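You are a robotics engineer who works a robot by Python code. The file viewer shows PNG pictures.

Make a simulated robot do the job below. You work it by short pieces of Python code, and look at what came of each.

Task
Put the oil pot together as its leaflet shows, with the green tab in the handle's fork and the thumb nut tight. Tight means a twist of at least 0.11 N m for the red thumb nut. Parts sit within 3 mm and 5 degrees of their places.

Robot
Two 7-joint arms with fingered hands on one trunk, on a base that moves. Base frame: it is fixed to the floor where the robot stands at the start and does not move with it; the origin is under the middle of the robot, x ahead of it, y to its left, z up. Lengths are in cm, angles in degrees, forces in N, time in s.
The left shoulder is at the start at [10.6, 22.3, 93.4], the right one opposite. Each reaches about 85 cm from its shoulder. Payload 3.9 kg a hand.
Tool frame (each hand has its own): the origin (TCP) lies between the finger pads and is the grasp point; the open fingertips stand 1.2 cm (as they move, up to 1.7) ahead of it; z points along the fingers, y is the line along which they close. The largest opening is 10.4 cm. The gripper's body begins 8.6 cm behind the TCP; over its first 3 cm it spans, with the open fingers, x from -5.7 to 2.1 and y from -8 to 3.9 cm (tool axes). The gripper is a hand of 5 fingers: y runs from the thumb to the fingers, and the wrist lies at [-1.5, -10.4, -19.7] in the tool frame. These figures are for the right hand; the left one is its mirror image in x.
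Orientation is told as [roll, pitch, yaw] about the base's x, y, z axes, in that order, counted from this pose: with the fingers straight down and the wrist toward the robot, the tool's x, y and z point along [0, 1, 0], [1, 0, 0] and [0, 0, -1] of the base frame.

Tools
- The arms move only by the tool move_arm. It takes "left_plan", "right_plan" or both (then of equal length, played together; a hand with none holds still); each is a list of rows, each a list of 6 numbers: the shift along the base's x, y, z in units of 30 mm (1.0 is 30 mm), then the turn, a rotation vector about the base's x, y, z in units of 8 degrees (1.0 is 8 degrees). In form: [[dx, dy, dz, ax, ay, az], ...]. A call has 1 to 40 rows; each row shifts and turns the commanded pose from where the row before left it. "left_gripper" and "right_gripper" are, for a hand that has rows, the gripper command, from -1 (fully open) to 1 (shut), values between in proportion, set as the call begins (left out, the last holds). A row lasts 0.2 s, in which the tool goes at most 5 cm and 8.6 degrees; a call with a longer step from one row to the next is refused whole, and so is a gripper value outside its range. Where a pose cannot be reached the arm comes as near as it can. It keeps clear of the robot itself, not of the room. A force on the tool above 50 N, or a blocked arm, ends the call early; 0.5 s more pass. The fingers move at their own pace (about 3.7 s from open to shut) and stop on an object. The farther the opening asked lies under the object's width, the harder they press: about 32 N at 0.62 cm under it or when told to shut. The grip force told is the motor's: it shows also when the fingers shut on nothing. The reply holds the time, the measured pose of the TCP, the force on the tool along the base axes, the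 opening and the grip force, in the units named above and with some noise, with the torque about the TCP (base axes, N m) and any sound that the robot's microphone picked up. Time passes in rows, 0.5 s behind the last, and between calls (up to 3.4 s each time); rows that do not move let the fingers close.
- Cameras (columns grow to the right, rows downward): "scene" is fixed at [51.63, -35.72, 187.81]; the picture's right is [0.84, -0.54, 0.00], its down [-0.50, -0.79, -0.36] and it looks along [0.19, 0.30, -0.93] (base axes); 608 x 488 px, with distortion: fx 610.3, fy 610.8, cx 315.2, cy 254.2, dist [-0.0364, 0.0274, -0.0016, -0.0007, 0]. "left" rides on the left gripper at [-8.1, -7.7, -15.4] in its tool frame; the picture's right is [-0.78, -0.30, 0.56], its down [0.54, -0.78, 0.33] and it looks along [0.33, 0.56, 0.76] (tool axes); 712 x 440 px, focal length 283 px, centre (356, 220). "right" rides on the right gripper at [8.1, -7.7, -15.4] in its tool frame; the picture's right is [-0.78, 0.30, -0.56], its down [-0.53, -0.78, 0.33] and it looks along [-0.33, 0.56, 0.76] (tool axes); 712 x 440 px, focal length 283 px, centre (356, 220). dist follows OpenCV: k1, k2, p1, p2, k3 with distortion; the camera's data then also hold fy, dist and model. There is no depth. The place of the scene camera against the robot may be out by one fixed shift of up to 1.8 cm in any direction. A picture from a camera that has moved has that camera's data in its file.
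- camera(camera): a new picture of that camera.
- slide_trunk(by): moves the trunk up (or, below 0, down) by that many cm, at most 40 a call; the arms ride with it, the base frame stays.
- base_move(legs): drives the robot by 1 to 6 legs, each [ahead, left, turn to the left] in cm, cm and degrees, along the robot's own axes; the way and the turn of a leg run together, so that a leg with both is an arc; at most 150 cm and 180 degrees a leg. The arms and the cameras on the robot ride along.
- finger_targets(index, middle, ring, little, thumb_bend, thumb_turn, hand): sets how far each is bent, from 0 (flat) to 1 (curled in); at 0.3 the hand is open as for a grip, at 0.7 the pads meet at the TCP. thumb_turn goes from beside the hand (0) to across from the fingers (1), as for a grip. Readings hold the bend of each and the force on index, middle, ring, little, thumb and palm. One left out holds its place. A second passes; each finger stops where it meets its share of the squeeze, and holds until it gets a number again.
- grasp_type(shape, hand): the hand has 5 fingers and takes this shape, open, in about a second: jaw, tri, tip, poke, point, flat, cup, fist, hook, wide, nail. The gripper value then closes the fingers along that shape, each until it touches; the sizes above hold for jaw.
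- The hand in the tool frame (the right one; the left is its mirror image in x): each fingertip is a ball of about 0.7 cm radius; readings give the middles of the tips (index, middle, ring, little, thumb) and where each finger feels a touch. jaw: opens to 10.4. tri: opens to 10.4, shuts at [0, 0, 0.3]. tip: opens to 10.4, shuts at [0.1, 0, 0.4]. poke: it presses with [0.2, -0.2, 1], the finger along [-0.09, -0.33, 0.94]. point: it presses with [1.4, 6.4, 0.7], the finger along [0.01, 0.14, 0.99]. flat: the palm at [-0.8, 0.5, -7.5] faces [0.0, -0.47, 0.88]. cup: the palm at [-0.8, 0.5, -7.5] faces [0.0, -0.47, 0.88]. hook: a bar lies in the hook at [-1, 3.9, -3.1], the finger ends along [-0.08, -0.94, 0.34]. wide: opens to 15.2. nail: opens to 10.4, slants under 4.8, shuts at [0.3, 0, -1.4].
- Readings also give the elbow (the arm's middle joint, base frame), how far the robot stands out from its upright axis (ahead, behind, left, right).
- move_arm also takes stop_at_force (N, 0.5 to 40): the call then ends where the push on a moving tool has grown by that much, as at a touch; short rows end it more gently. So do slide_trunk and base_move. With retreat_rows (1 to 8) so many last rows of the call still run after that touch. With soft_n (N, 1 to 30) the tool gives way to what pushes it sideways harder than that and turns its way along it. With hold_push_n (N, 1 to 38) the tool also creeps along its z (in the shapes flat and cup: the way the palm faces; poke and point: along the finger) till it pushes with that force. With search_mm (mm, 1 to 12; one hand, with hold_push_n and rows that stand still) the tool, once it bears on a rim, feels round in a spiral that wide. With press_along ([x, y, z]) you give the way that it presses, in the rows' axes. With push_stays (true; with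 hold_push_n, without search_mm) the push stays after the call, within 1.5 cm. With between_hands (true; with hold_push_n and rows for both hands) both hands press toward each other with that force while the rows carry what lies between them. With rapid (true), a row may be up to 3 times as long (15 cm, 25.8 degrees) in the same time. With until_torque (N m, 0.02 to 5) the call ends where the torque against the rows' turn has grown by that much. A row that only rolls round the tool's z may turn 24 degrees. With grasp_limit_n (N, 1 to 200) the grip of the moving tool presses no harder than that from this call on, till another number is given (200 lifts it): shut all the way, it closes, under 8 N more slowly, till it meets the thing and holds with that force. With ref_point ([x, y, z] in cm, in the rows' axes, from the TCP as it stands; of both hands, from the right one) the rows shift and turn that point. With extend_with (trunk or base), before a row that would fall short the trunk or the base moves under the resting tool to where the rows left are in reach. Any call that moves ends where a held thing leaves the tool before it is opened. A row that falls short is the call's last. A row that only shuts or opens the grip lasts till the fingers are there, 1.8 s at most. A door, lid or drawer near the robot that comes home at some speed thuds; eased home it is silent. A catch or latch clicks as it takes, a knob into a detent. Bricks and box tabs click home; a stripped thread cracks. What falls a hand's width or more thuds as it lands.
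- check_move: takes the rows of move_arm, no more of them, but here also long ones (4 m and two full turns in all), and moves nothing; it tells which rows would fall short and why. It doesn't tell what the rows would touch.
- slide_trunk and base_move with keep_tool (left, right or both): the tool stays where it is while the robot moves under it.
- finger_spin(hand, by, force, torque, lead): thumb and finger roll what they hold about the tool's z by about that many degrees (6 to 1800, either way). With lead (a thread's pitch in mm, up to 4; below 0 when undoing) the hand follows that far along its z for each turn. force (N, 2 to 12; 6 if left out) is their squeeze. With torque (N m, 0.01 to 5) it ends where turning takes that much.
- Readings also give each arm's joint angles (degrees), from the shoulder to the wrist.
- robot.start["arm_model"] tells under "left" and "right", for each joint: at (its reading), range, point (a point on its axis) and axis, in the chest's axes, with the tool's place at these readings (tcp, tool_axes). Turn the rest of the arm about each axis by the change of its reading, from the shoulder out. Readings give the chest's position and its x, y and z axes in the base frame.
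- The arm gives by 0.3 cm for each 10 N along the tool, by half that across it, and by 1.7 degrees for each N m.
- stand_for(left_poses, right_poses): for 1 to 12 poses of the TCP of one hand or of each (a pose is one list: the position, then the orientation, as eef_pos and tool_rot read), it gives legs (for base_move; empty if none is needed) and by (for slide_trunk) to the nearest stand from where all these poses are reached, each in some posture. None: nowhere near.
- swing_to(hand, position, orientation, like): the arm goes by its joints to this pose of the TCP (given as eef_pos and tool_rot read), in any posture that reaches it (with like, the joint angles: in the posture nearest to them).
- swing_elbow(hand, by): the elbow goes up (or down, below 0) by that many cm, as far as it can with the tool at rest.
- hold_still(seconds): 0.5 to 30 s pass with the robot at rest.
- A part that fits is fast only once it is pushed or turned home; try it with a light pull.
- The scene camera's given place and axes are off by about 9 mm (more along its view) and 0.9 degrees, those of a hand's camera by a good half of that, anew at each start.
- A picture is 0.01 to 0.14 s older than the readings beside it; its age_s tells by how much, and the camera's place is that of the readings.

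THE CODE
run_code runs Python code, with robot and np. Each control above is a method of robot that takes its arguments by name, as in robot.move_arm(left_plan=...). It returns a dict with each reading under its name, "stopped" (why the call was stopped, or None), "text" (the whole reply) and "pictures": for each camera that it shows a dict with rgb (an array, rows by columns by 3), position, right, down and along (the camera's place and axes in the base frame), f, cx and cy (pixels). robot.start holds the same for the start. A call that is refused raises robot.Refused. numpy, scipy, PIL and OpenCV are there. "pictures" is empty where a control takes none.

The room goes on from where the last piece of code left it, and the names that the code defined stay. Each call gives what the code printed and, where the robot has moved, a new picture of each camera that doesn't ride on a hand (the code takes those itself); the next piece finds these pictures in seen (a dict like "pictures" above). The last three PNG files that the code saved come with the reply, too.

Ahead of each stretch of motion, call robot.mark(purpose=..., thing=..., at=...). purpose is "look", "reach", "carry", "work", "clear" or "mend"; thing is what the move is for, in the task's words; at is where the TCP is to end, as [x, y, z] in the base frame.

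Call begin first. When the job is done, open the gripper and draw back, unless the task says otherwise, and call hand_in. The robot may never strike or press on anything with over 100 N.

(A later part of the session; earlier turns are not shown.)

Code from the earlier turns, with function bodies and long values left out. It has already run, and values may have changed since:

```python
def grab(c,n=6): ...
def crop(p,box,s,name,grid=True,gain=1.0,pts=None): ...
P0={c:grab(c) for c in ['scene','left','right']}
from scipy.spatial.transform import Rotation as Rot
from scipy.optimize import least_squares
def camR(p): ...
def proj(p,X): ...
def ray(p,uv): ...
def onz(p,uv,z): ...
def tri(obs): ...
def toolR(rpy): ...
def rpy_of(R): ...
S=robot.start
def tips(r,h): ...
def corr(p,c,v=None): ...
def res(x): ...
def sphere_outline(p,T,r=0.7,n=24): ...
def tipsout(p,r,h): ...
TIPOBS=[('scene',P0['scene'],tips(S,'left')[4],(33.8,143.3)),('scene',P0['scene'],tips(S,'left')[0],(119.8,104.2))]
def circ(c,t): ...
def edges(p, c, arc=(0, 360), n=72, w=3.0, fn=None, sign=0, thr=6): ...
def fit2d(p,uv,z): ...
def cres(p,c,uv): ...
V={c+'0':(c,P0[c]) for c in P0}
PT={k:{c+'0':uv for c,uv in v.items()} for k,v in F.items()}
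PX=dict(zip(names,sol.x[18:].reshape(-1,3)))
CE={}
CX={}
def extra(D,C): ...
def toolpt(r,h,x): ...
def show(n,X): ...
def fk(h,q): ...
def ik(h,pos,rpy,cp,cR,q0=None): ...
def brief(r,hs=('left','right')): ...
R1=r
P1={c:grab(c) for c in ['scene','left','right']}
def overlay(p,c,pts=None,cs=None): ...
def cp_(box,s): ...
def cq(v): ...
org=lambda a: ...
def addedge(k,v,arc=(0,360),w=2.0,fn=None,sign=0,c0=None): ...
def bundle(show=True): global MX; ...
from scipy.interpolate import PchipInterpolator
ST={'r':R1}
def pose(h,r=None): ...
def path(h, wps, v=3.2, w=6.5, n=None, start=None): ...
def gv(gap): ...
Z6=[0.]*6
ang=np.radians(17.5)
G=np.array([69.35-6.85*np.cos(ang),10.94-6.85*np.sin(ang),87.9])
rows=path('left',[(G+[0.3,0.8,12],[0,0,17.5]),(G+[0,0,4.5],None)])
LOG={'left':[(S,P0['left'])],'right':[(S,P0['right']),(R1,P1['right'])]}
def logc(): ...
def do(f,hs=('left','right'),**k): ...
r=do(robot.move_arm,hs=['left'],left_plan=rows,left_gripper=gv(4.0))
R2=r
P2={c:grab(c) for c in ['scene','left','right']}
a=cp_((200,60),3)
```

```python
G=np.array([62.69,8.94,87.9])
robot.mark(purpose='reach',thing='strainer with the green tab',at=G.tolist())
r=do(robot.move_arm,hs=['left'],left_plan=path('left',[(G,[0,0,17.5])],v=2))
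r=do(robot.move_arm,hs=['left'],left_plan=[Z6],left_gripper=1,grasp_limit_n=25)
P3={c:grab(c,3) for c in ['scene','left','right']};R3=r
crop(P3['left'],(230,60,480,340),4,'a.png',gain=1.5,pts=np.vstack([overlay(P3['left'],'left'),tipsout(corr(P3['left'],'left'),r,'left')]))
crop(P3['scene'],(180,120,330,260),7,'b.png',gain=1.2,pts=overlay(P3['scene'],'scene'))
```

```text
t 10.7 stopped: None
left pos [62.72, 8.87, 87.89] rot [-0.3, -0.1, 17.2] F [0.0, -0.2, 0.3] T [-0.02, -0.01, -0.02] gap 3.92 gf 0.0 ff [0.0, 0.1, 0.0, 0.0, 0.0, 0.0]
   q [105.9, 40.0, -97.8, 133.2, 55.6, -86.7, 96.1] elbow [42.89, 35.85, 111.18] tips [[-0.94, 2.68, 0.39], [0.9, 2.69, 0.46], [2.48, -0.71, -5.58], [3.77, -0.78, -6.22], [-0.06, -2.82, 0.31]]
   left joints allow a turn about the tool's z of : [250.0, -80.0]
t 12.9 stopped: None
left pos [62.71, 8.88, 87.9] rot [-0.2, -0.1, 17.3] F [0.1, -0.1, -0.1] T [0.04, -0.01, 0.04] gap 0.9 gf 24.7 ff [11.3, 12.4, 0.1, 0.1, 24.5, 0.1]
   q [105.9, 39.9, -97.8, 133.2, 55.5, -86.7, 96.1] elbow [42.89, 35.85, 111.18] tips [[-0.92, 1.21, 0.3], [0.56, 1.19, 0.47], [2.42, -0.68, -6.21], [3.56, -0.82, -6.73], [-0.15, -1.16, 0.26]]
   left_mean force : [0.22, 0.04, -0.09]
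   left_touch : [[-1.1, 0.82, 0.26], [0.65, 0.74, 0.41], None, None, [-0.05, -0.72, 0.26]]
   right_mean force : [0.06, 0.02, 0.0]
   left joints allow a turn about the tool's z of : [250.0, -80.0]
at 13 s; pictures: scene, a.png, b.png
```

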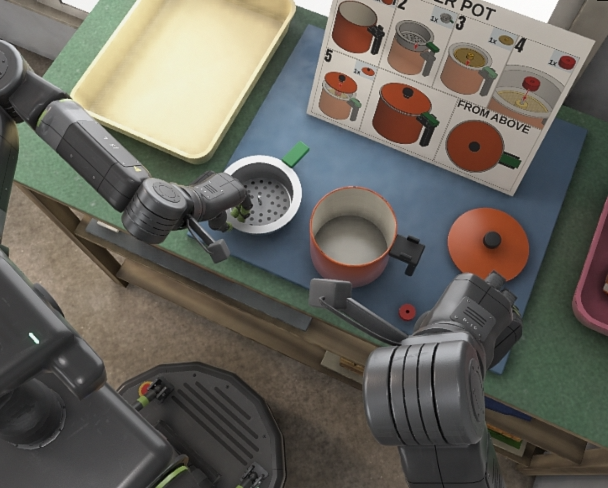

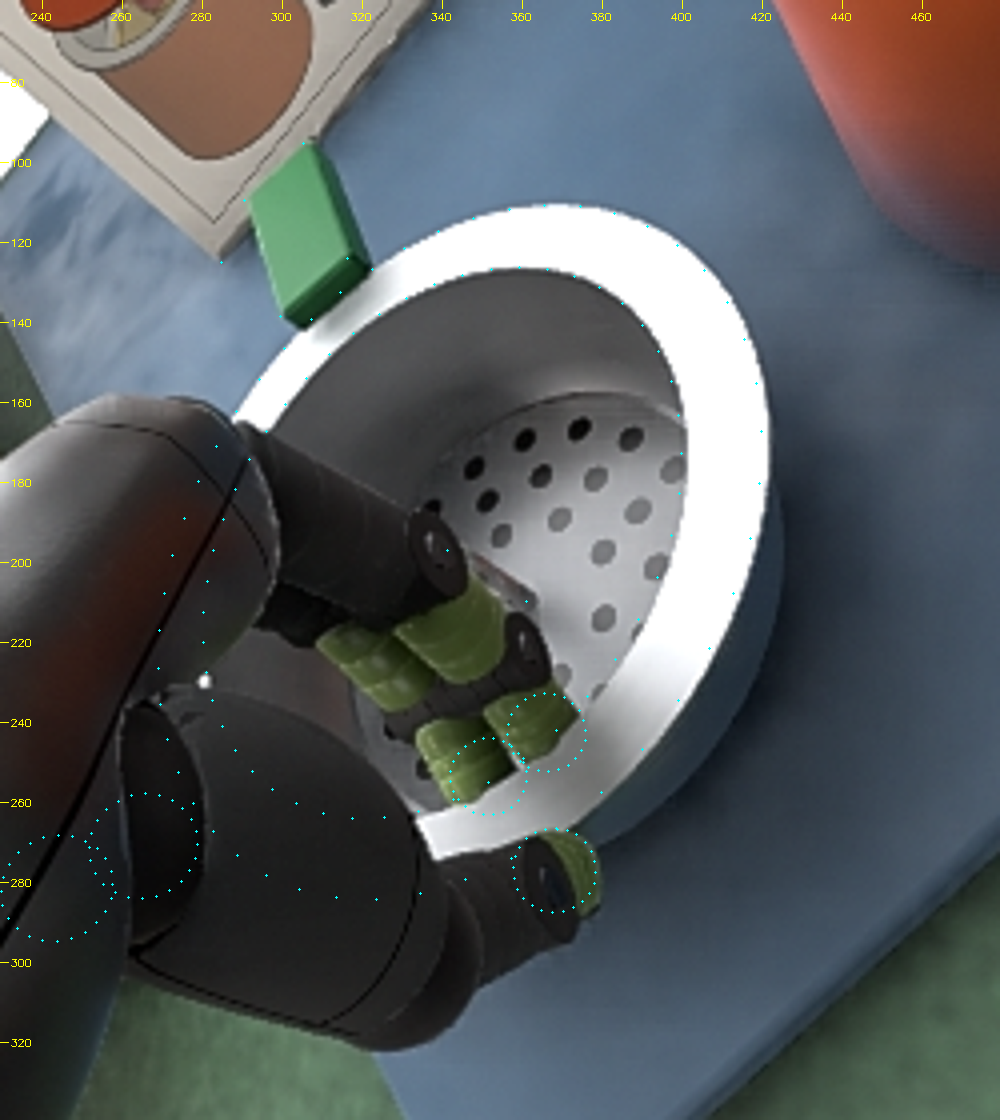

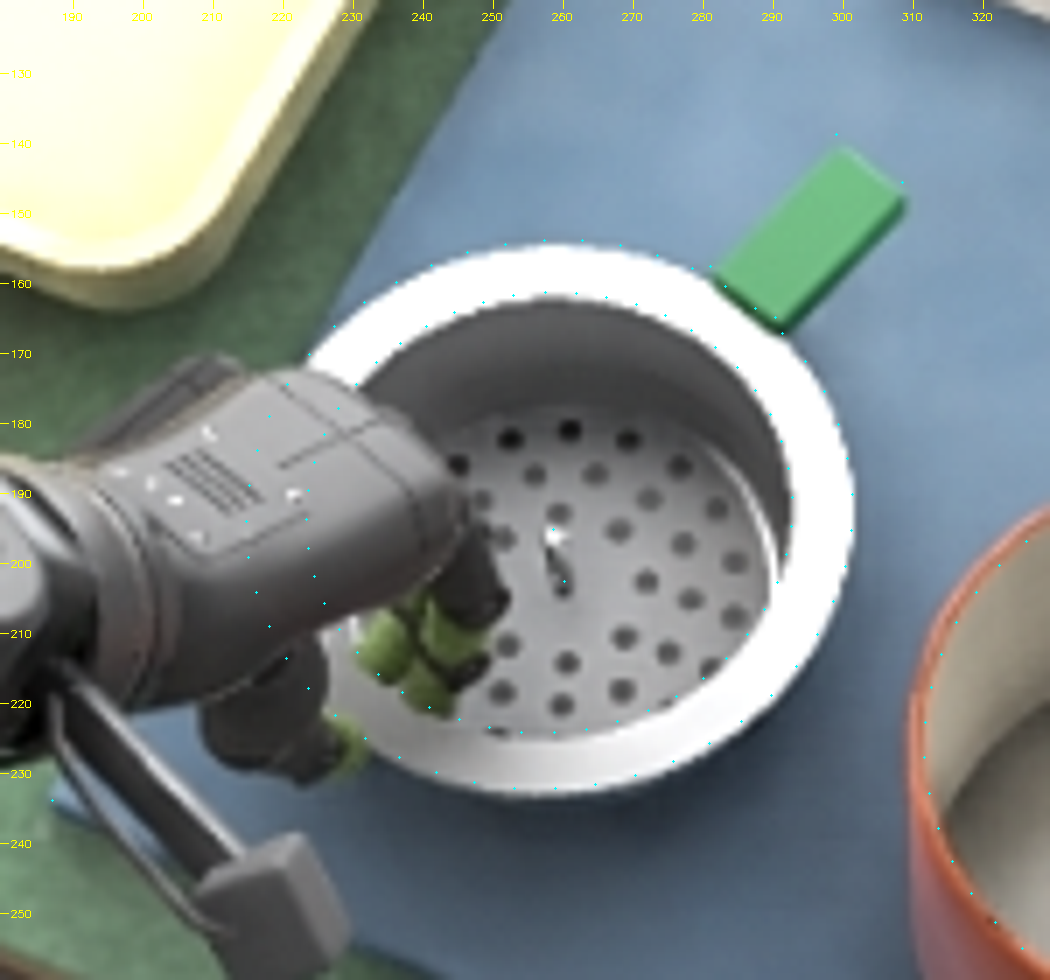

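```python
robot.mark(purpose='carry',thing='strainer with the green tab',at=[74.2,0.3,94.9])
r=do(robot.move_arm,hs=['left'],left_plan=path('left',[(G+[0,0,4],None),(G+[0.8,-0.4,12.5],[0,0,13])],v=2.5))
P4={c:grab(c,3) for c in ['scene','left','right']};R4=r
crop(P4['left'],(230,60,480,340),4,'a.png',gain=1.5,pts=overlay(P3['left'],'left',['tabA','tabB','tabC','tabD'],['str_in','str_out']))
```

```text
t 14.9 stopped: None
left pos [63.52, 8.54, 100.46] rot [-0.3, 0.2, 12.8] F [-1.0, 0.1, -2.0] T [-0.05, 0.11, 0.01] gap 0.79 gf 25.0 ff [14.9, 11.8, 0.1, 0.0, 23.8, 0.0]
   q [118.5, 40.2, -85.1, 126.1, 77.1, -89.8, 81.9] elbow [40.9, 35.6, 117.0] tips [[-0.89, 0.9, 0.36], [1.42, 0.6, 0.21], [2.54, -0.42, -6.59], [3.72, -0.63, -7.05], [-0.11, -0.51, -0.06]]
   left_touch : [[-0.98, 0.61, 0.11], [1.38, 0.37, -0.05], None, None, [-0.02, -0.07, 0.15]]
   left joints allow a turn about the tool's z of : [230.0, -130.0]
at 15 s; pictures: scene, a.png
```

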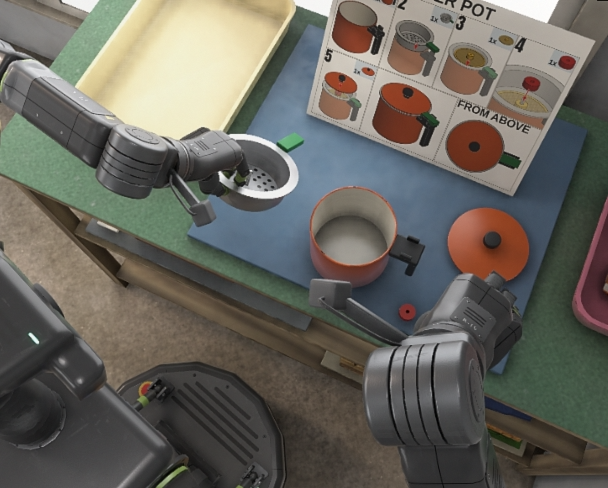

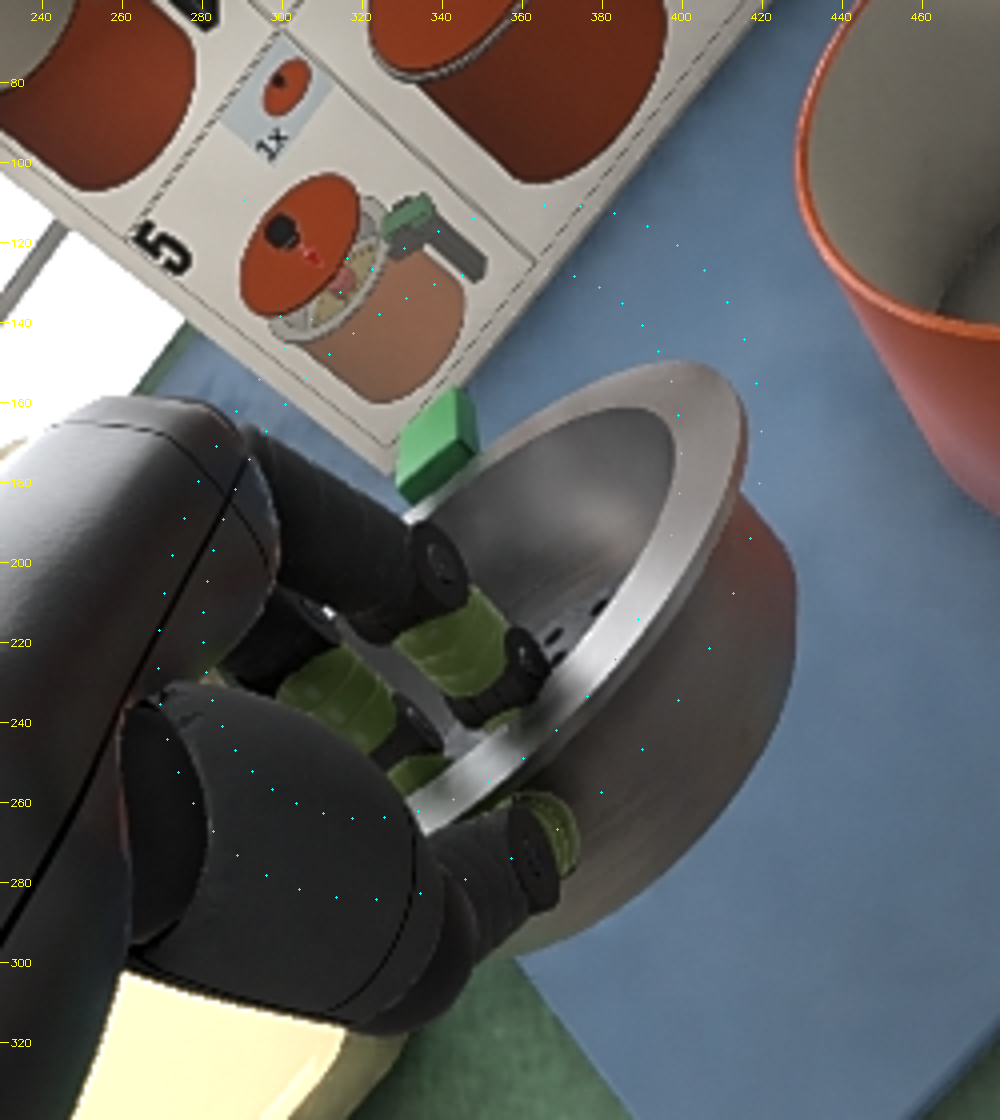

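```python
crop(P4['left'],(310,135,450,310),7,'a.png',gain=1.8)
crop(P4['scene'],(195,115,320,225),9,'b.png',gain=1.2)
crop(P4['right'],(0,0,160,160),6,'c.png')
```

```text
at 15 s; pictures: a.png, b.png, c.png
```

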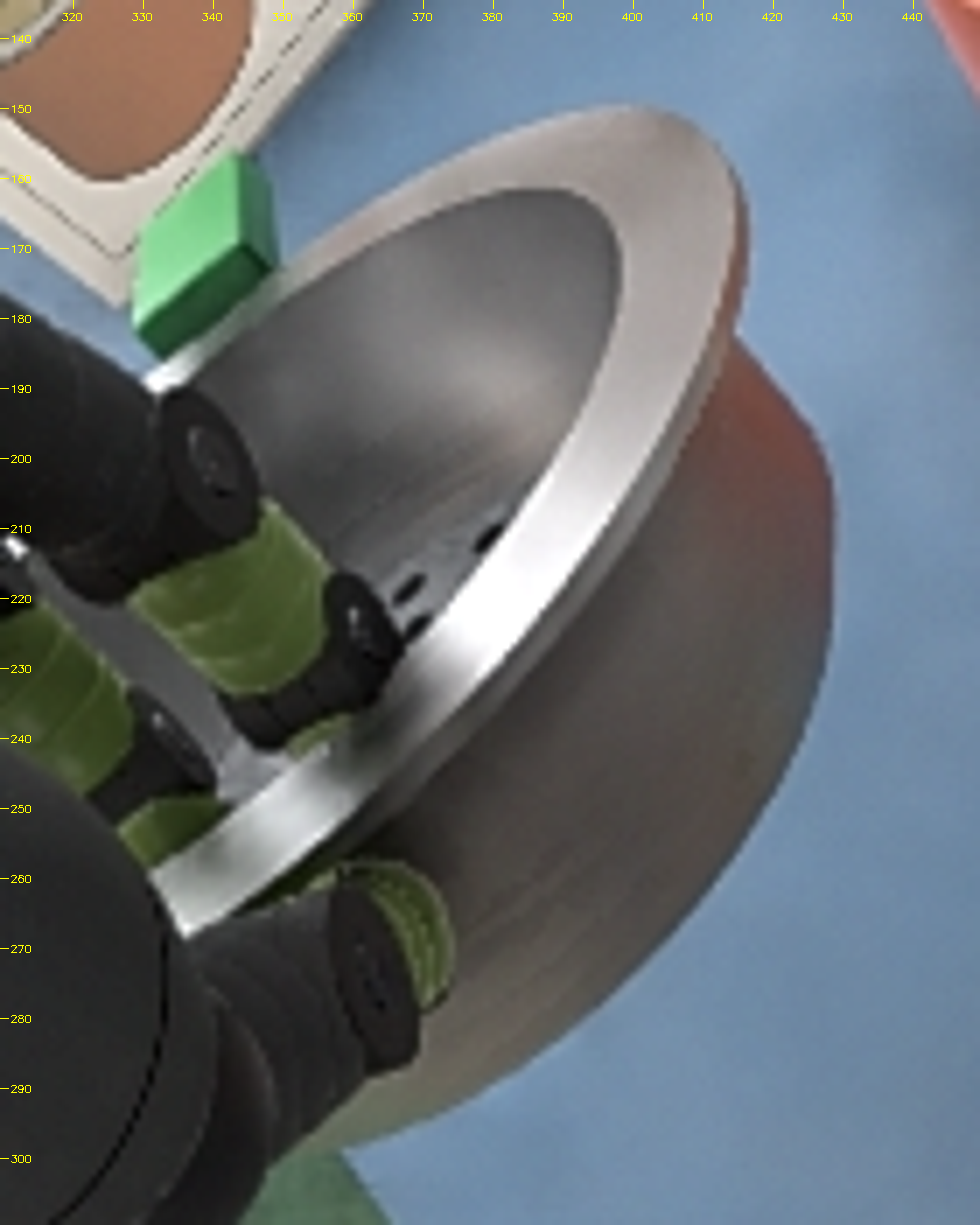

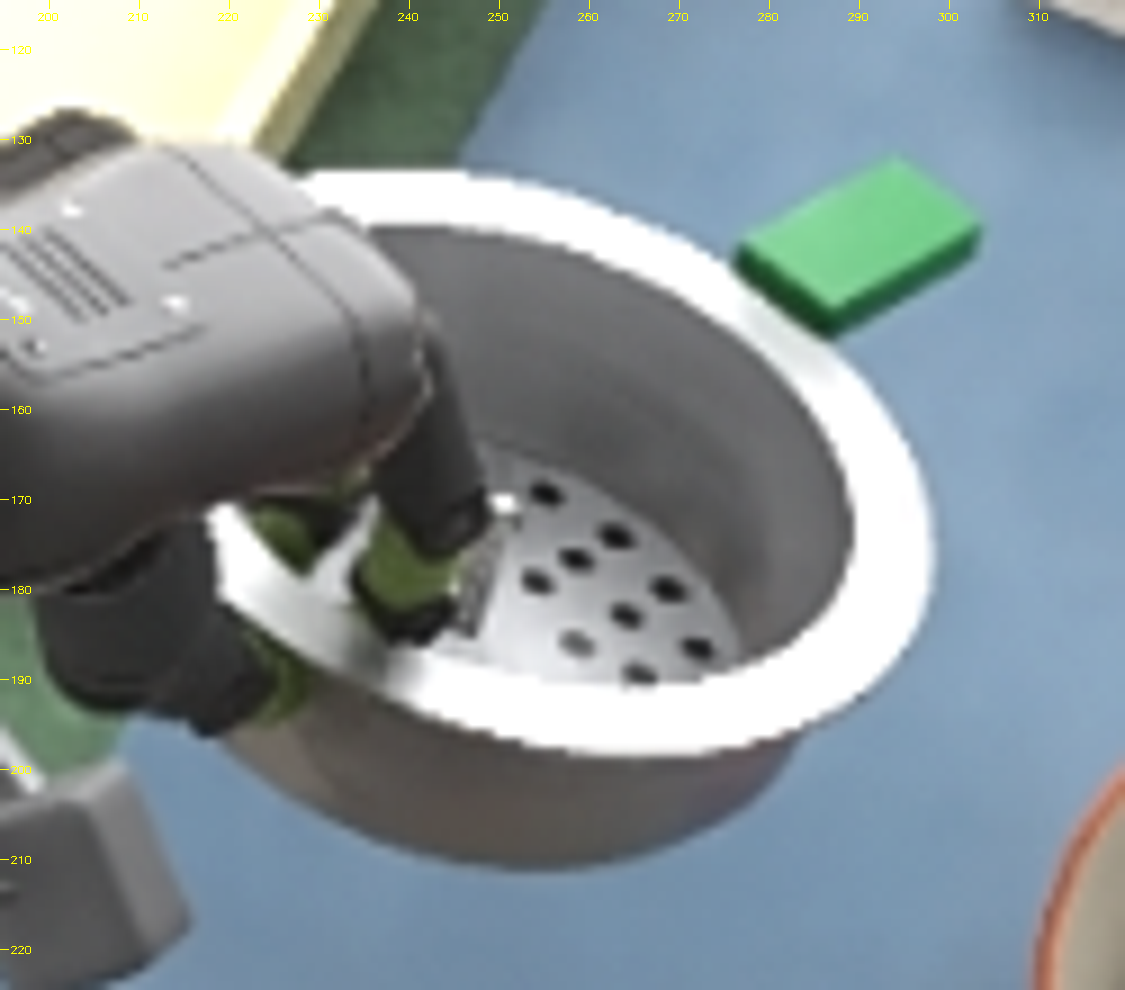

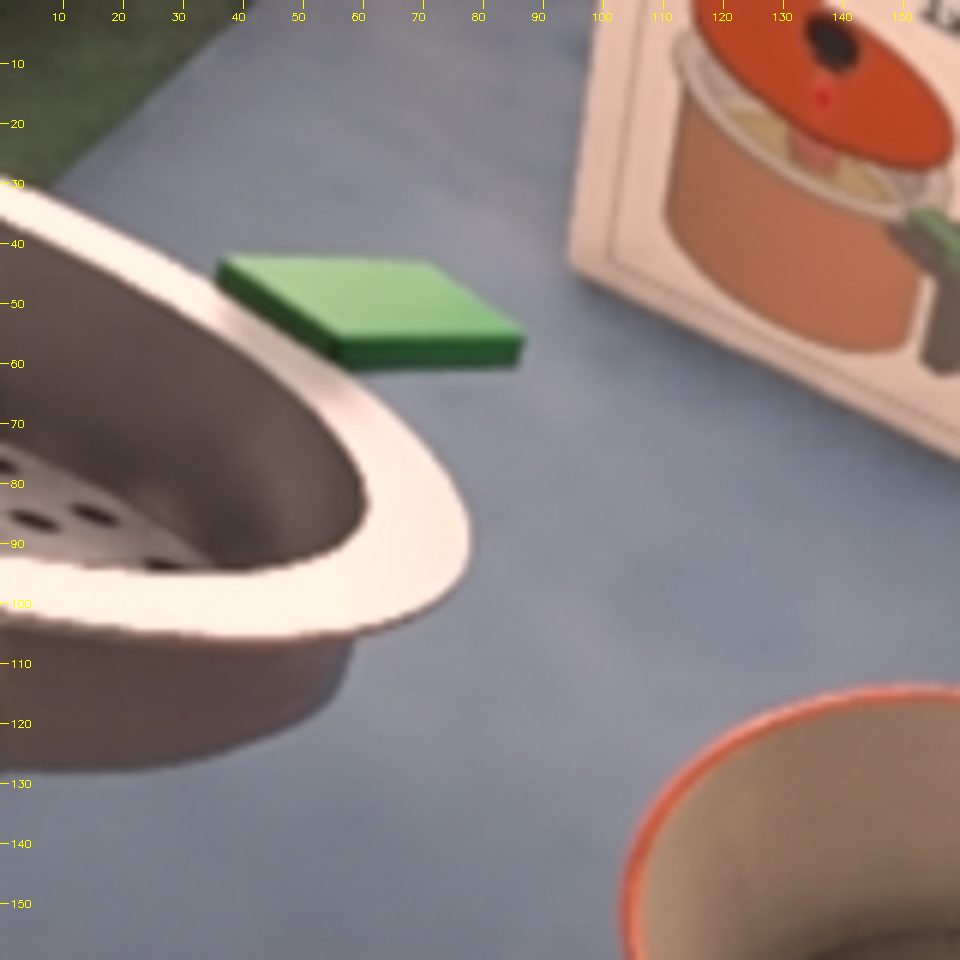

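```python
# strainer frame: origin centre of flange top, x to tab, z up
SM=dict(tabA=[12.55,1.1,.7],tabB=[12.55,-1.1,.7],tabC=[7.5,1.1,.7],tabD=[7.5,-1.1,.7],studtop=[0,0,-1.26])
def inobj(q,t,R):
    o=dict(q); o['position']=R.T@(q['position']-t); o['right'],o['down'],o['along']=camR(q)@R; return o
def cdist(q,c,uv):
    t=np.linspace(0,2*np.pi,720,endpoint=False); a=proj(q,circ(c,t)); uv=np.atleast_2d(uv)
    i=np.argmin(((uv[:,None]-a[None])**2).sum(2),1); tg=a[(i+1)%720]-a[i-1]; tg/=np.linalg.norm(tg,axis=1,keepdims=True); d=uv-a[i]
    return d[:,0]*tg[:,1]-d[:,1]*tg[:,0]
def eul(x): return Rot.from_euler('xyz',x,degrees=True).as_matrix()
def fitpose(Qs,pts,cir,x0,model=SM,prior=None):
    def f(x):
        r=[]
        for c in Qs:
            o=inobj(Qs[c],x[:3],eul(x[3:]))
            for k,uv in pts.get(c,{}).items(): r+=list(proj(o,np.array(model[k],float))[0]-uv)
            for cc,uv in cir.get(c,[]): r+=list(cdist(o,cc,np.array(uv))*np.sqrt(min(1,10/len(uv))))
        if prior: r+=list(prior(x))
        return np.array(r)
    s=least_squares(f,x0,loss='soft_l1',f_scale=.7); print('rms',np.sqrt((s.fun**2).mean()),'max',np.abs(s.fun).max()); return s.x
SO=[0,0,0,7.61];SI=[0,0,0,6.11]
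a=cp_((310,135),7);b=cp_((195,115),9);c_=cp_((0,0),6)
Q4={c:corr(P4[c],c) for c in P4}
pts={'left':dict(tabB=a(236,148),tabC=a(131,322),tabD=a(242,243),tabA=a(143,220)),'scene':dict(tabA=b(897,154),tabB=b(983,222),tabC=b(736,243),tabD=b(831,315),studtop=b(503,503)),'right':dict(tabA=c_(428,260),tabB=c_(527,334),tabC=c_(221,254),tabD=c_(342,336))}
cir={'left':[(SI,[a(530,188),a(622,265),a(572,420),a(440,615),a(300,295)]),(SO,[a(625,103),a(735,220),a(660,430),a(500,665),a(250,900),a(400,187)])],
'scene':[(SI,[b(420,225),b(855,520),b(620,686),b(700,310)]),(SO,[b(400,169),b(935,550),b(650,757),b(400,703)])],
'right':[(SI,[c_(369,503),c_(220,573),c_(100,268)]),(SO,[c_(471,535),c_(270,639),c_(100,222)])]}
x4=fitpose(Q4,pts,cir,[69,10,98,0,25,13]); print(x4)
t,R=pose('left',R4); Ro=eul(x4[3:]); HT=(R.T@(x4[:3]-t),R.T@Ro); print(HT)
print('tips in strainer frame',(tips(R4,'left')-x4[:3])@Ro)
bot={'left':[a(834,550),a(780,780),a(600,990),a(450,1110),a(345,1149)],'scene':[b(540,872),b(300,800),b(740,810)],'right':[c_(70,774),c_(250,745),c_(325,708)]}
f=least_squares(lambda y:np.concatenate([cdist(inobj(Q4[c],x4[:3],Ro),[0,0,y[0],y[1]],np.array(bot[c])) for c in bot]),[-4.9,6]); print('bottom',f.x,f.fun)
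o=inobj(Q4['left'],x4[:3],Ro)
for c,uv in [('left',a(737,335)),('left',a(790,398)),('left',a(815,432)),('right',c_(354,642)),('right',c_(342,682))]:
    o=inobj(Q4[c],x4[:3],Ro); d=ray(o,uv)[0]; p=o['position']; s=-(p[:2]@d[:2])/(d[:2]@d[:2]); X=p+s*d; print(c,'wall r,z',np.hypot(*X[:2]),X[2])
o=inobj(Q4['left'],x4[:3],Ro)
print('flange lower',least_squares(lambda y:cdist(o,[0,0,y[0],7.61],np.array([a(748,240),a(690,425),a(520,672)])),[-.3]).x)
```

```text
rms 0.4964024446337767 max 1.1924102493856594
[69.25 10.81 98.45  0.08 29.15 17.11]
(array([0.96, 6.1 , 1.99]), array([[ 0.07,  1.  ,  0.03],
       [ 0.87, -0.07,  0.48],
       [ 0.48, -0.01, -0.88]]))
tips in strainer frame [[ -5.45  -1.44  -1.14]
 [ -5.63   0.88  -1.09]
 [ -9.73   2.12   4.41]
 [-10.06   3.31   4.74]
 [ -6.83  -0.56  -1.43]]
bottom [-4.38  6.17] [ 1.45 -0.74  0.28 -1.03 -0.15 -0.13  0.22  0.01  0.16  1.39 -1.2 ]
left wall r,z 6.412465667012015 -2.314120951542053
left wall r,z 6.429043126587057 -3.445994850847189
left wall r,z 6.404187123314622 -4.047977549800336
right wall r,z 6.405890912631569 -2.931758153249735
right wall r,z 6.386597457383625 -3.987062513288283
flange lower [-0.23]
at 15 s; pictures: none, as the robot has not moved
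```

```python
def tcp_for(x,HT):
    Ro=eul(x[3:]); R=Ro@HT[1].T; return (np.array(x[:3])-R@HT[0], rpy_of(R))
def play(h,rows,start=None):
    t,R=start or pose(h); out=[]
    for w in rows:
        t=t+3*np.array(w[:3]); R=Rot.from_rotvec(np.radians(8*np.array(w[3:]))).as_matrix()@R; out.append((t,R))
    return out
POT=np.array([77.87,-5.5,94.62])
wp=[[70.5,8.6,102.3,0,14,3],[74.3,1.5,103.6,0,4,-28],[77.87,-5.5,101.2,0,2,-57.5]]
rows=path('left',[tcp_for(x,HT) for x in wp],v=2.5,w=6)
tt=np.linspace(0,6.283,36); SP=np.vstack([circ([0,0,-4.9,6.4],tt),circ([0,0,-.3,7.6],tt),[[12.6,1.1,0],[12.6,-1.1,0]]])
for t,R in play('left',rows):
    X=t+R@HT[0]+SP@(R@HT[1]).T; d=np.hypot(np.maximum(0,np.hypot(*(X[:,:2]-POT[:2]).T)-7.1),np.maximum(0,X[:,2]-POT[2])); print(t,rpy_of(R),d.min().round(1))
print(robot.check_move(left_plan=rows)['text'])
```

```text
[ 63.53   8.52 100.73] [-0.24 -1.46 11.71] 4.7
[ 63.57   8.44 101.27] [-0.09 -4.71  9.41] 5.0
[ 63.72   8.24 102.01] [ 0.21 -9.29  5.56] 4.5
[ 63.94   7.95 102.53] [  0.58 -13.29   1.08] 3.9
[ 64.26   7.57 102.67] [  0.94 -16.35  -4.1 ] 3.4
[ 64.84   7.03 102.72] [  1.09 -18.87  -9.55] 2.9
[ 65.6    6.38 102.76] [  1.17 -20.99 -15.14] 2.9
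[ 66.48   5.65 102.79] [  1.26 -22.75 -20.86] 3.2
[ 67.43   4.88 102.8 ] [  1.4  -24.08 -26.72] 3.5
[ 68.4    4.09 102.81] [  1.62 -24.88 -32.69] 3.6
[ 69.4    3.27 102.66] [  1.83 -25.35 -38.68] 3.6
[ 70.47   2.41 102.25] [  1.93 -25.8  -44.63] 3.3
[ 71.6    1.52 101.66] [  1.96 -26.2  -50.55] 2.8
[ 72.79   0.59 100.95] [  1.91 -26.57 -56.44] 2.2
[ 73.61  -0.05 100.44] [  1.85 -26.78 -60.34] 1.7
[ 74.03  -0.37 100.19] [  1.81 -26.88 -62.29] 1.5
every row is in reach
left fingertips at the last pose, as now bent (base frame): [[73.6, -1.7, 100.3], [75.5, -0.4, 100.4], [74.4, 3.6, 106.0], [75.2, 4.5, 106.4], [73.7, -0.1, 100.0]]
at 15 s; pictures: scene
```

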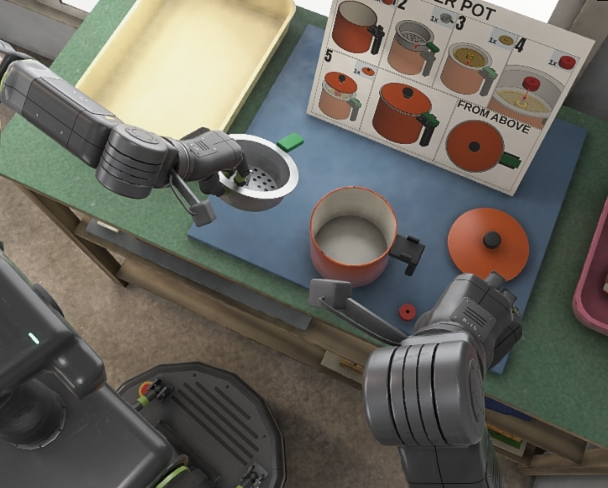

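```python
robot.mark(purpose='carry',thing='strainer with the green tab',at=[74.0,-0.4,95.5])
r=do(robot.move_arm,hs=['left'],left_plan=rows)
P5={c:grab(c,4) for c in ['scene','left','right']};R5=r; Q5={c:corr(P5[c],c) for c in P5}
def objpose(h,HT,r=None):
    t,R=pose(h,r); return np.r_[t+R@HT[0],Rot.from_matrix(R@HT[1]).as_euler('xyz',degrees=True)]
x5=objpose('left',HT); print(x5)
def sover(q,x):
    o=inobj(q,x[:3],eul(x[3:])); tt=np.linspace(0,6.283,60)
    return np.vstack([proj(o,circ(SO,tt)),proj(o,circ(SI,tt)),proj(o,np.array(list(SM.values()),float)),proj(q,circ(CX['pot_in'],tt)),proj(q,np.array([PX[k] for k in('prongF','prongN','hdlFar','hdlNear')]))])
crop(P5['left'],(300,125,490,340),6,'a.png',gain=1.8,pts=sover(Q5['left'],x5))
crop(P5['scene'],(290,160,440,290),8,'b.png',gain=1.2,pts=sover(Q5['scene'],x5))
crop(P5['right'],(70,70,290,235),6,'c.png',pts=sover(Q5['right'],x5))
```

```text
t 18.5 stopped: None
left pos [73.99, -0.52, 100.22] rot [1.9, -27.1, -62.2] F [0.4, -0.9, -1.9] T [0.11, 0.08, 0.03] gap 0.71 gf 24.7 ff [11.1, 11.3, 0.0, 0.1, 22.5, 0.0]
   q [96.1, 38.7, -77.3, 100.6, 112.8, -40.4, -26.0] elbow [43.37, 35.47, 107.2] tips [[-0.75, 0.81, 0.31], [0.92, 0.95, 0.33], [2.54, -0.42, -6.59], [3.72, -0.63, -7.05], [0.07, -0.43, 0.02]]
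   left_touch : [[-0.72, 0.48, -0.02], [1.03, 0.52, 0.04], None, None, [0.13, -0.15, 0.33]]
   left joints allow a turn about the tool's z of : [150.0, -10.0]
[ 77.84  -5.64 101.26   0.06   1.77 -57.37]
at 18 s; pictures: scene, a.png, b.png, c.png
```

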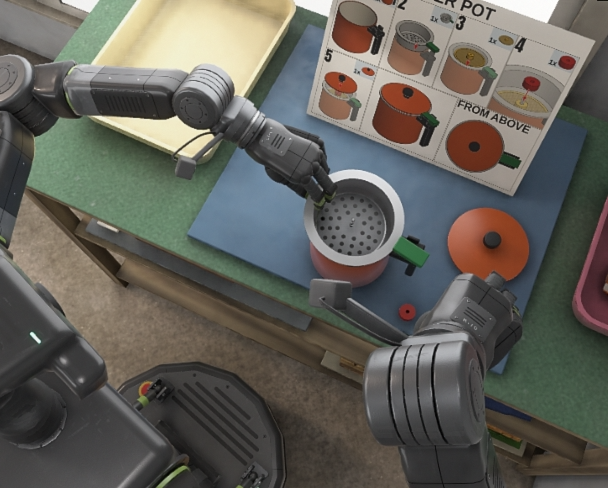

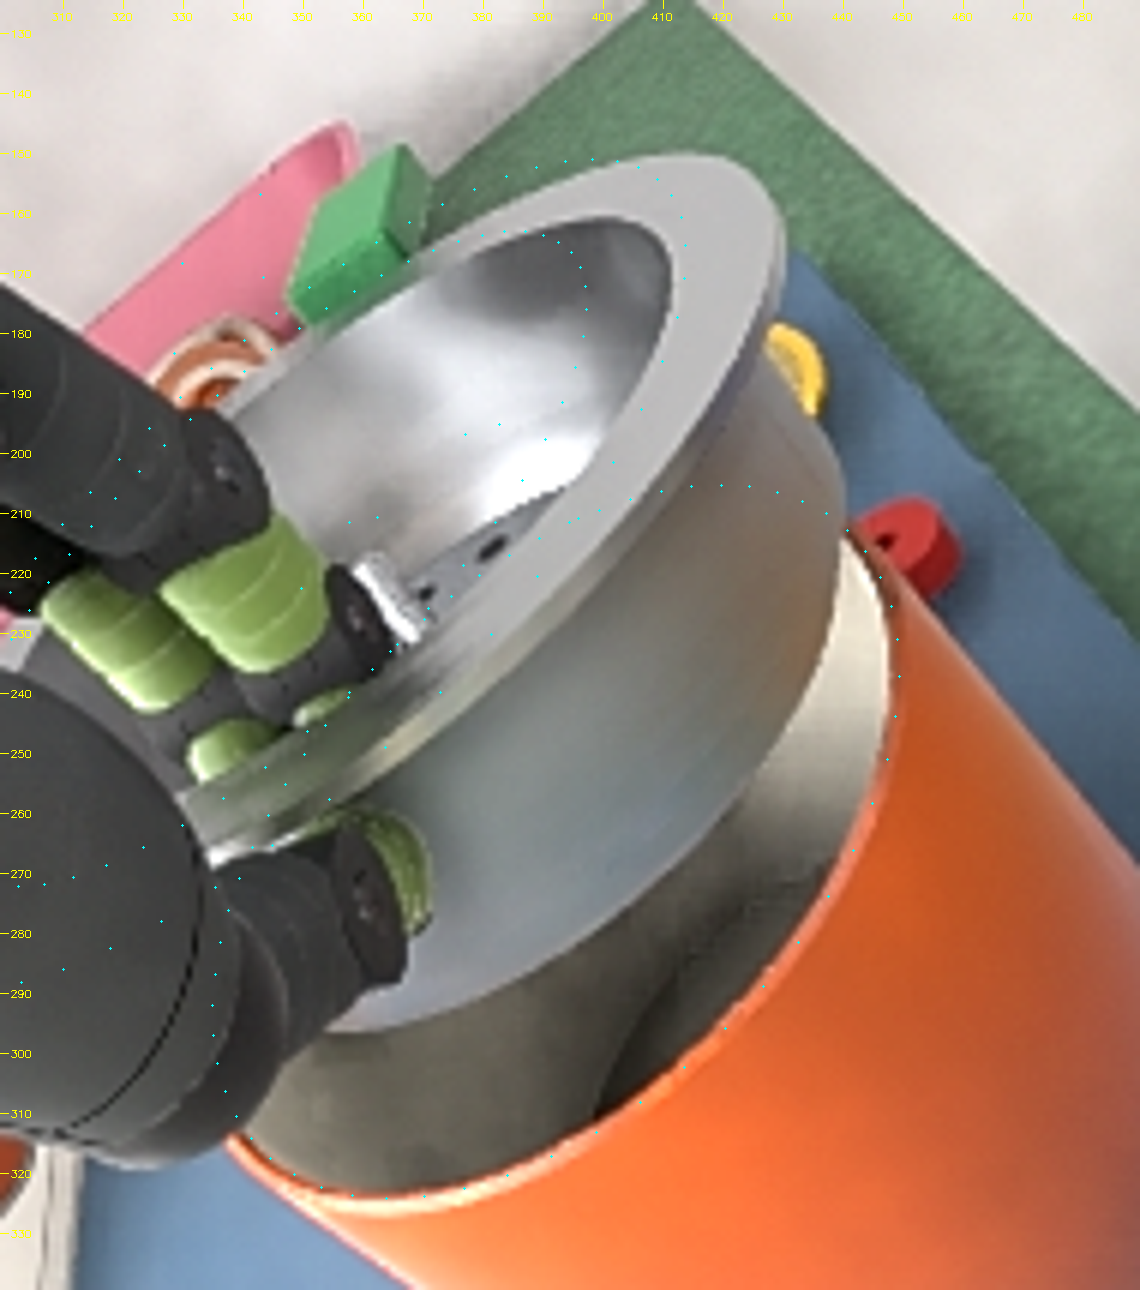

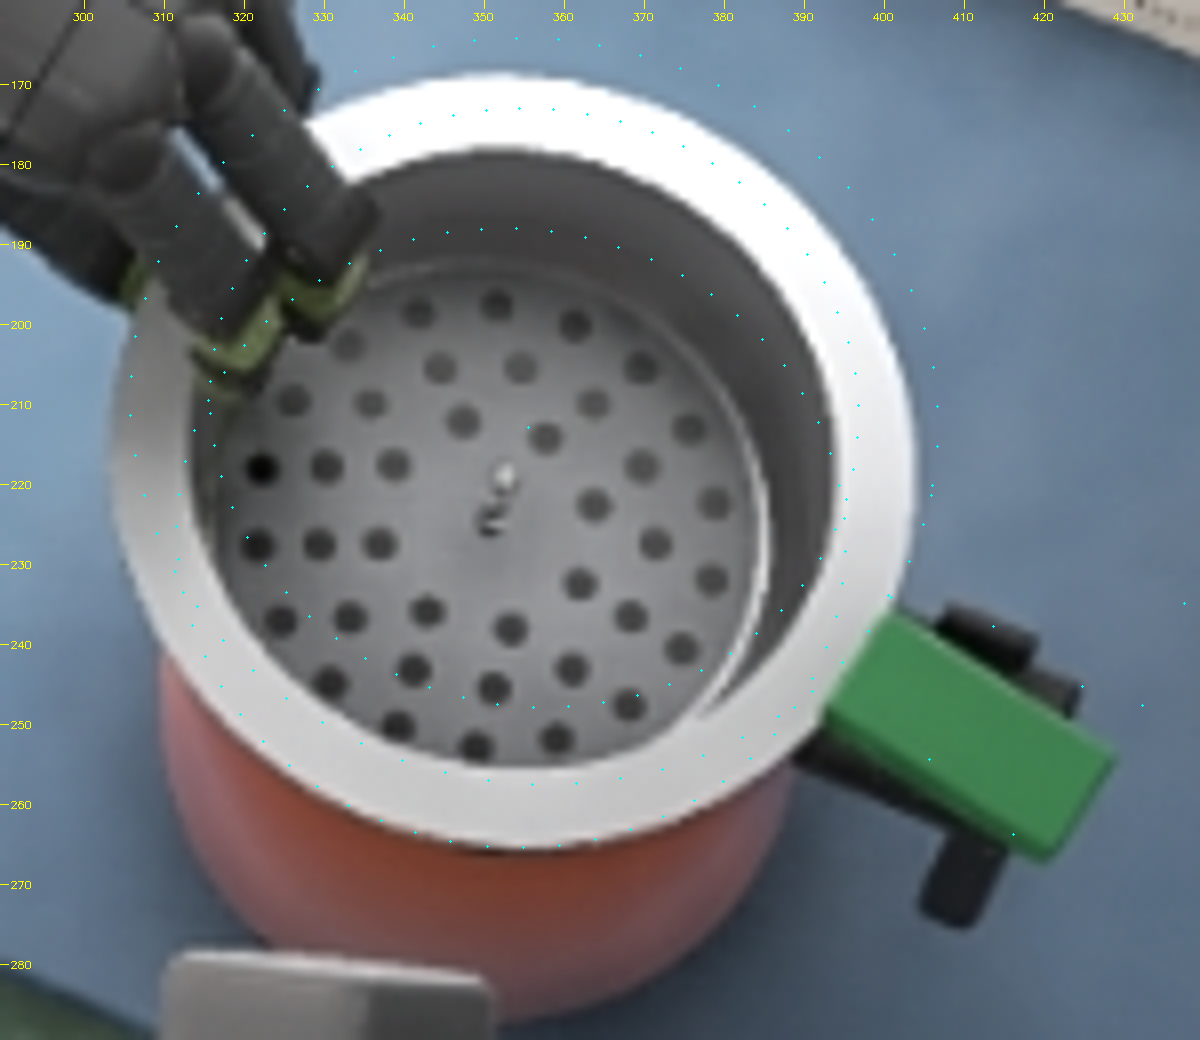

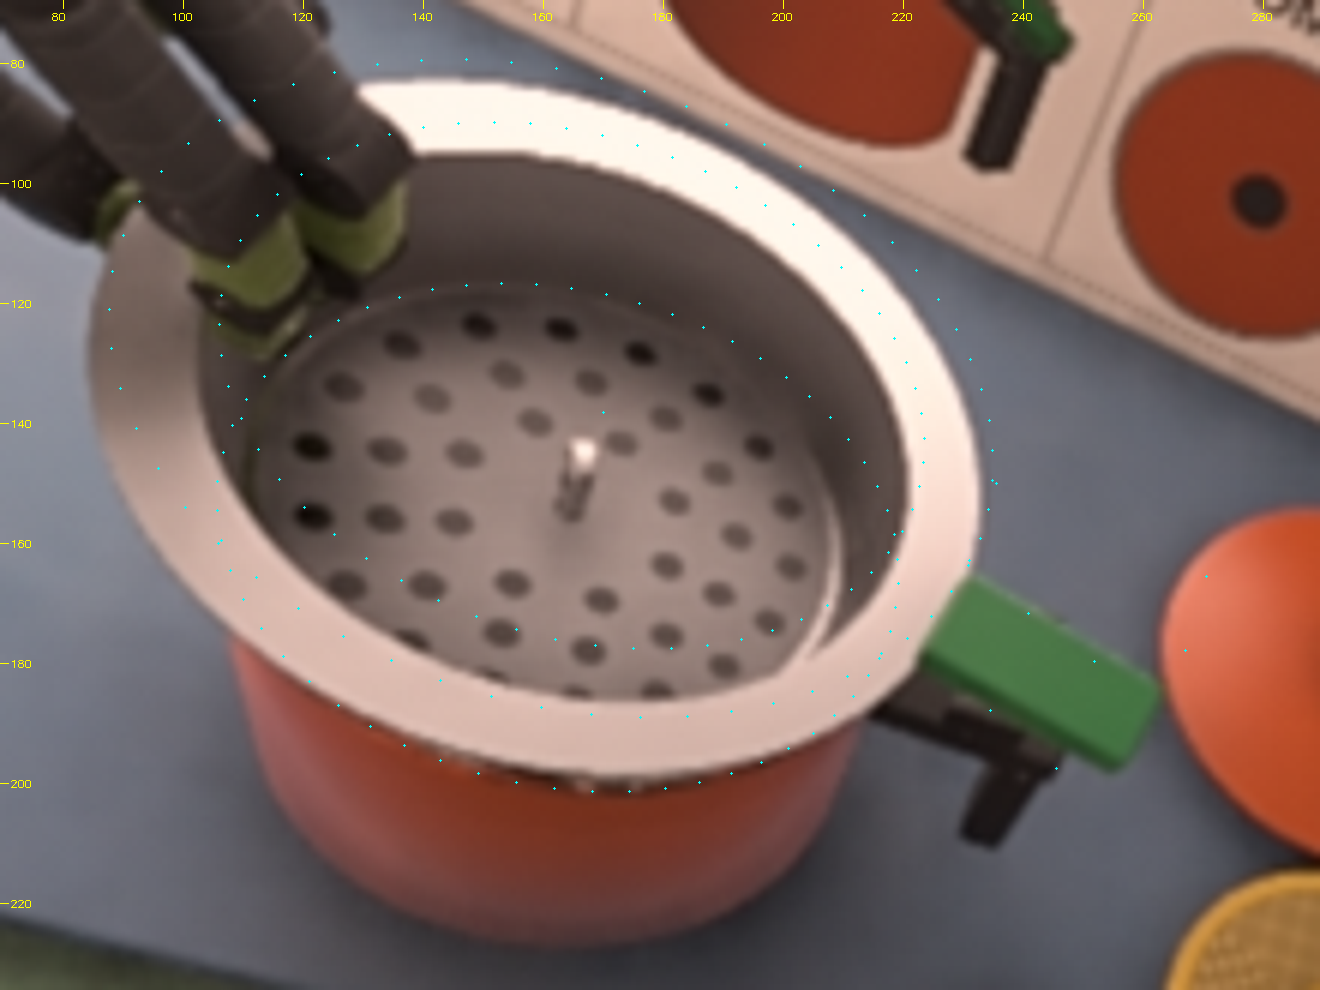

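```python
a=cp_((300,125),6);b=cp_((290,160),8);c_=cp_((70,70),6)
pts={'left':dict(tabB=a(398,140),tabC=a(286,293),tabD=a(384,231),tabA=a(316,200)),'scene':dict(tabA=b(1119,757),tabB=b(1048,861),tabC=b(894,607),tabD=b(826,702),studtop=b(504,474)),'right':dict(tabA=c_(1163,684),tabB=c_(1120,767),tabC=c_(971,571),tabD=c_(920,647),studtop=c_(584,450))}
def fitstr(Qs,pts,x0,arcs):
    x=fitpose(Qs,pts,{},x0)
    for it in range(2):
        cir={}
        for c in arcs:
            o=inobj(Qs[c],x[:3],eul(x[3:])); cir[c]=[(cc,edges(o,cc,arc=ar,w=3 if it==0 else 1.5)) for cc,ar in arcs[c]]
        x=fitpose(Qs,pts,cir,x)
    return x
ARC={'scene':[(SI,(-150,130)),(SO,(15,135))],'right':[(SI,(-150,130)),(SO,(15,135))],'left':[(SI,(-140,30))]}
x5=fitstr(Q5,pts,x5,ARC); print(x5)
t,R=pose('left',R5); Ro=eul(x5[3:]); HT=(R.T@(x5[:3]-t),R.T@Ro); print(HT)
print('tips in strainer frame',(tips(R5,'left')-x5[:3])@Ro)
e=edges(Q5['left'],CX['pot_in'],arc=(135,255),fn=org,sign=1); print('pot by left',cres(Q5['left'],CX['pot_in'],e).round(1)[::5])
for c,v in(('scene','scene0'),('right','right1')):
    q=Q5[c]; pc=fit2d(q,CE['pot_in'][v],94.62); pf=onz(q,PT['prongF'][v],95.75); pn=onz(q,PT['prongN'][v],95.75); hf=onz(q,PT['hdlFar'][v],94.65); hn=onz(q,PT['hdlNear'][v],94.65)
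    print(c,pc,pf,pn,[np.degrees(np.arctan2(*(m[:2]-pc[:2])[::-1])) for m in((pf+pn)/2,(hf+hn)/2)])
```

```text
rms 0.5869726315297832 max 1.3488408905366498
rms 0.2293005166533084 max 1.6774734767917607
rms 0.21440693129268568 max 1.6773091704609442
[ 77.    -6.21 101.05   2.66   5.15 -66.11]
(array([-0.06,  6.11,  2.19]), array([[-0.09,  1.  , -0.02],
       [ 0.84,  0.09,  0.53],
       [ 0.53,  0.02, -0.85]]))
tips in strainer frame [[ -5.41  -1.19  -1.2 ]
 [ -5.43   0.49  -1.18]
 [-10.39   1.81   3.92]
 [-10.91   2.96   4.17]
 [ -6.68  -0.48  -1.63]]
pot by left [2.8 2.6 2.7 1.8 1.2 0.9 1.2 0.9 1.  1. ]
scene [77.87 -5.52 94.62  6.69] [ 84.38 -12.71  95.75] [ 81.74 -14.29  95.75] [np.float64(-56.94346943239043), np.float64(-58.0354819429174)]
right [77.86 -5.52 94.62  6.7 ] [ 84.42 -12.71  95.75] [ 81.69 -14.28  95.75] [np.float64(-56.87499659406802), np.float64(-57.68091253346429)]
at 18 s; pictures: none, as the robot has not moved
```

```python
POT=np.array([77.87,-5.52,94.62]); YAW=-57.2; dr=np.array([np.cos(np.radians(YAW)),np.sin(np.radians(YAW))])
c=POT[:2]+0.24*dr
rows=path('left',[tcp_for([*c,100.6,0,3,YAW],HT),tcp_for([*c,98.0,0,3,YAW],HT)],v=.5,w=3)
print(len(rows))
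robot.mark(purpose='carry',thing='strainer with the green tab',at=[74.9,0.1,95.4])
r=do(robot.move_arm,hs=['left'],left_plan=rows,stop_at_force=4)
P6={c:grab(c,4) for c in ['scene','left','right']};R6=r; Q6={c:corr(P6[c],c) for c in P6}
x6=objpose('left',HT); print(x6)
def look3(P,Qs,x):
    crop(P['left'],(300,125,490,340),5,'a.png',gain=1.8,pts=sover(Qs['left'],x))
    crop(P['scene'],(290,160,440,290),8,'b.png',gain=1.2,pts=sover(Qs['scene'],x))
    crop(P['right'],(70,70,290,235),6,'c.png',pts=sover(Qs['right'],x))
look3(P6,Q6,x6)
```

```text
11
t 21.1 stopped: None
left pos [74.24, -0.56, 96.95] rot [-1.2, -29.0, -51.6] F [0.4, -0.8, -1.7] T [0.09, 0.1, 0.01] gap 0.7 gf 24.6 ff [10.8, 11.8, 0.1, 0.0, 22.7, 0.0]
   q [97.1, 41.4, -86.0, 106.7, 99.2, -27.9, -8.4] elbow [42.44, 36.63, 107.24] tips [[-0.75, 0.81, 0.31], [0.81, 0.83, 0.16], [2.54, -0.42, -6.59], [3.72, -0.63, -7.05], [0.0, -0.54, 0.16]]
   left_touch : [[-0.66, 0.46, 0.11], [0.91, 0.34, 0.05], None, None, [-0.03, -0.19, 0.34]]
   left joints allow a turn about the tool's z of : [170.0, 0.0]
[ 78.14  -5.65  98.     0.09   3.03 -57.16]
at 21 s; pictures: scene, a.png, b.png, c.png
```

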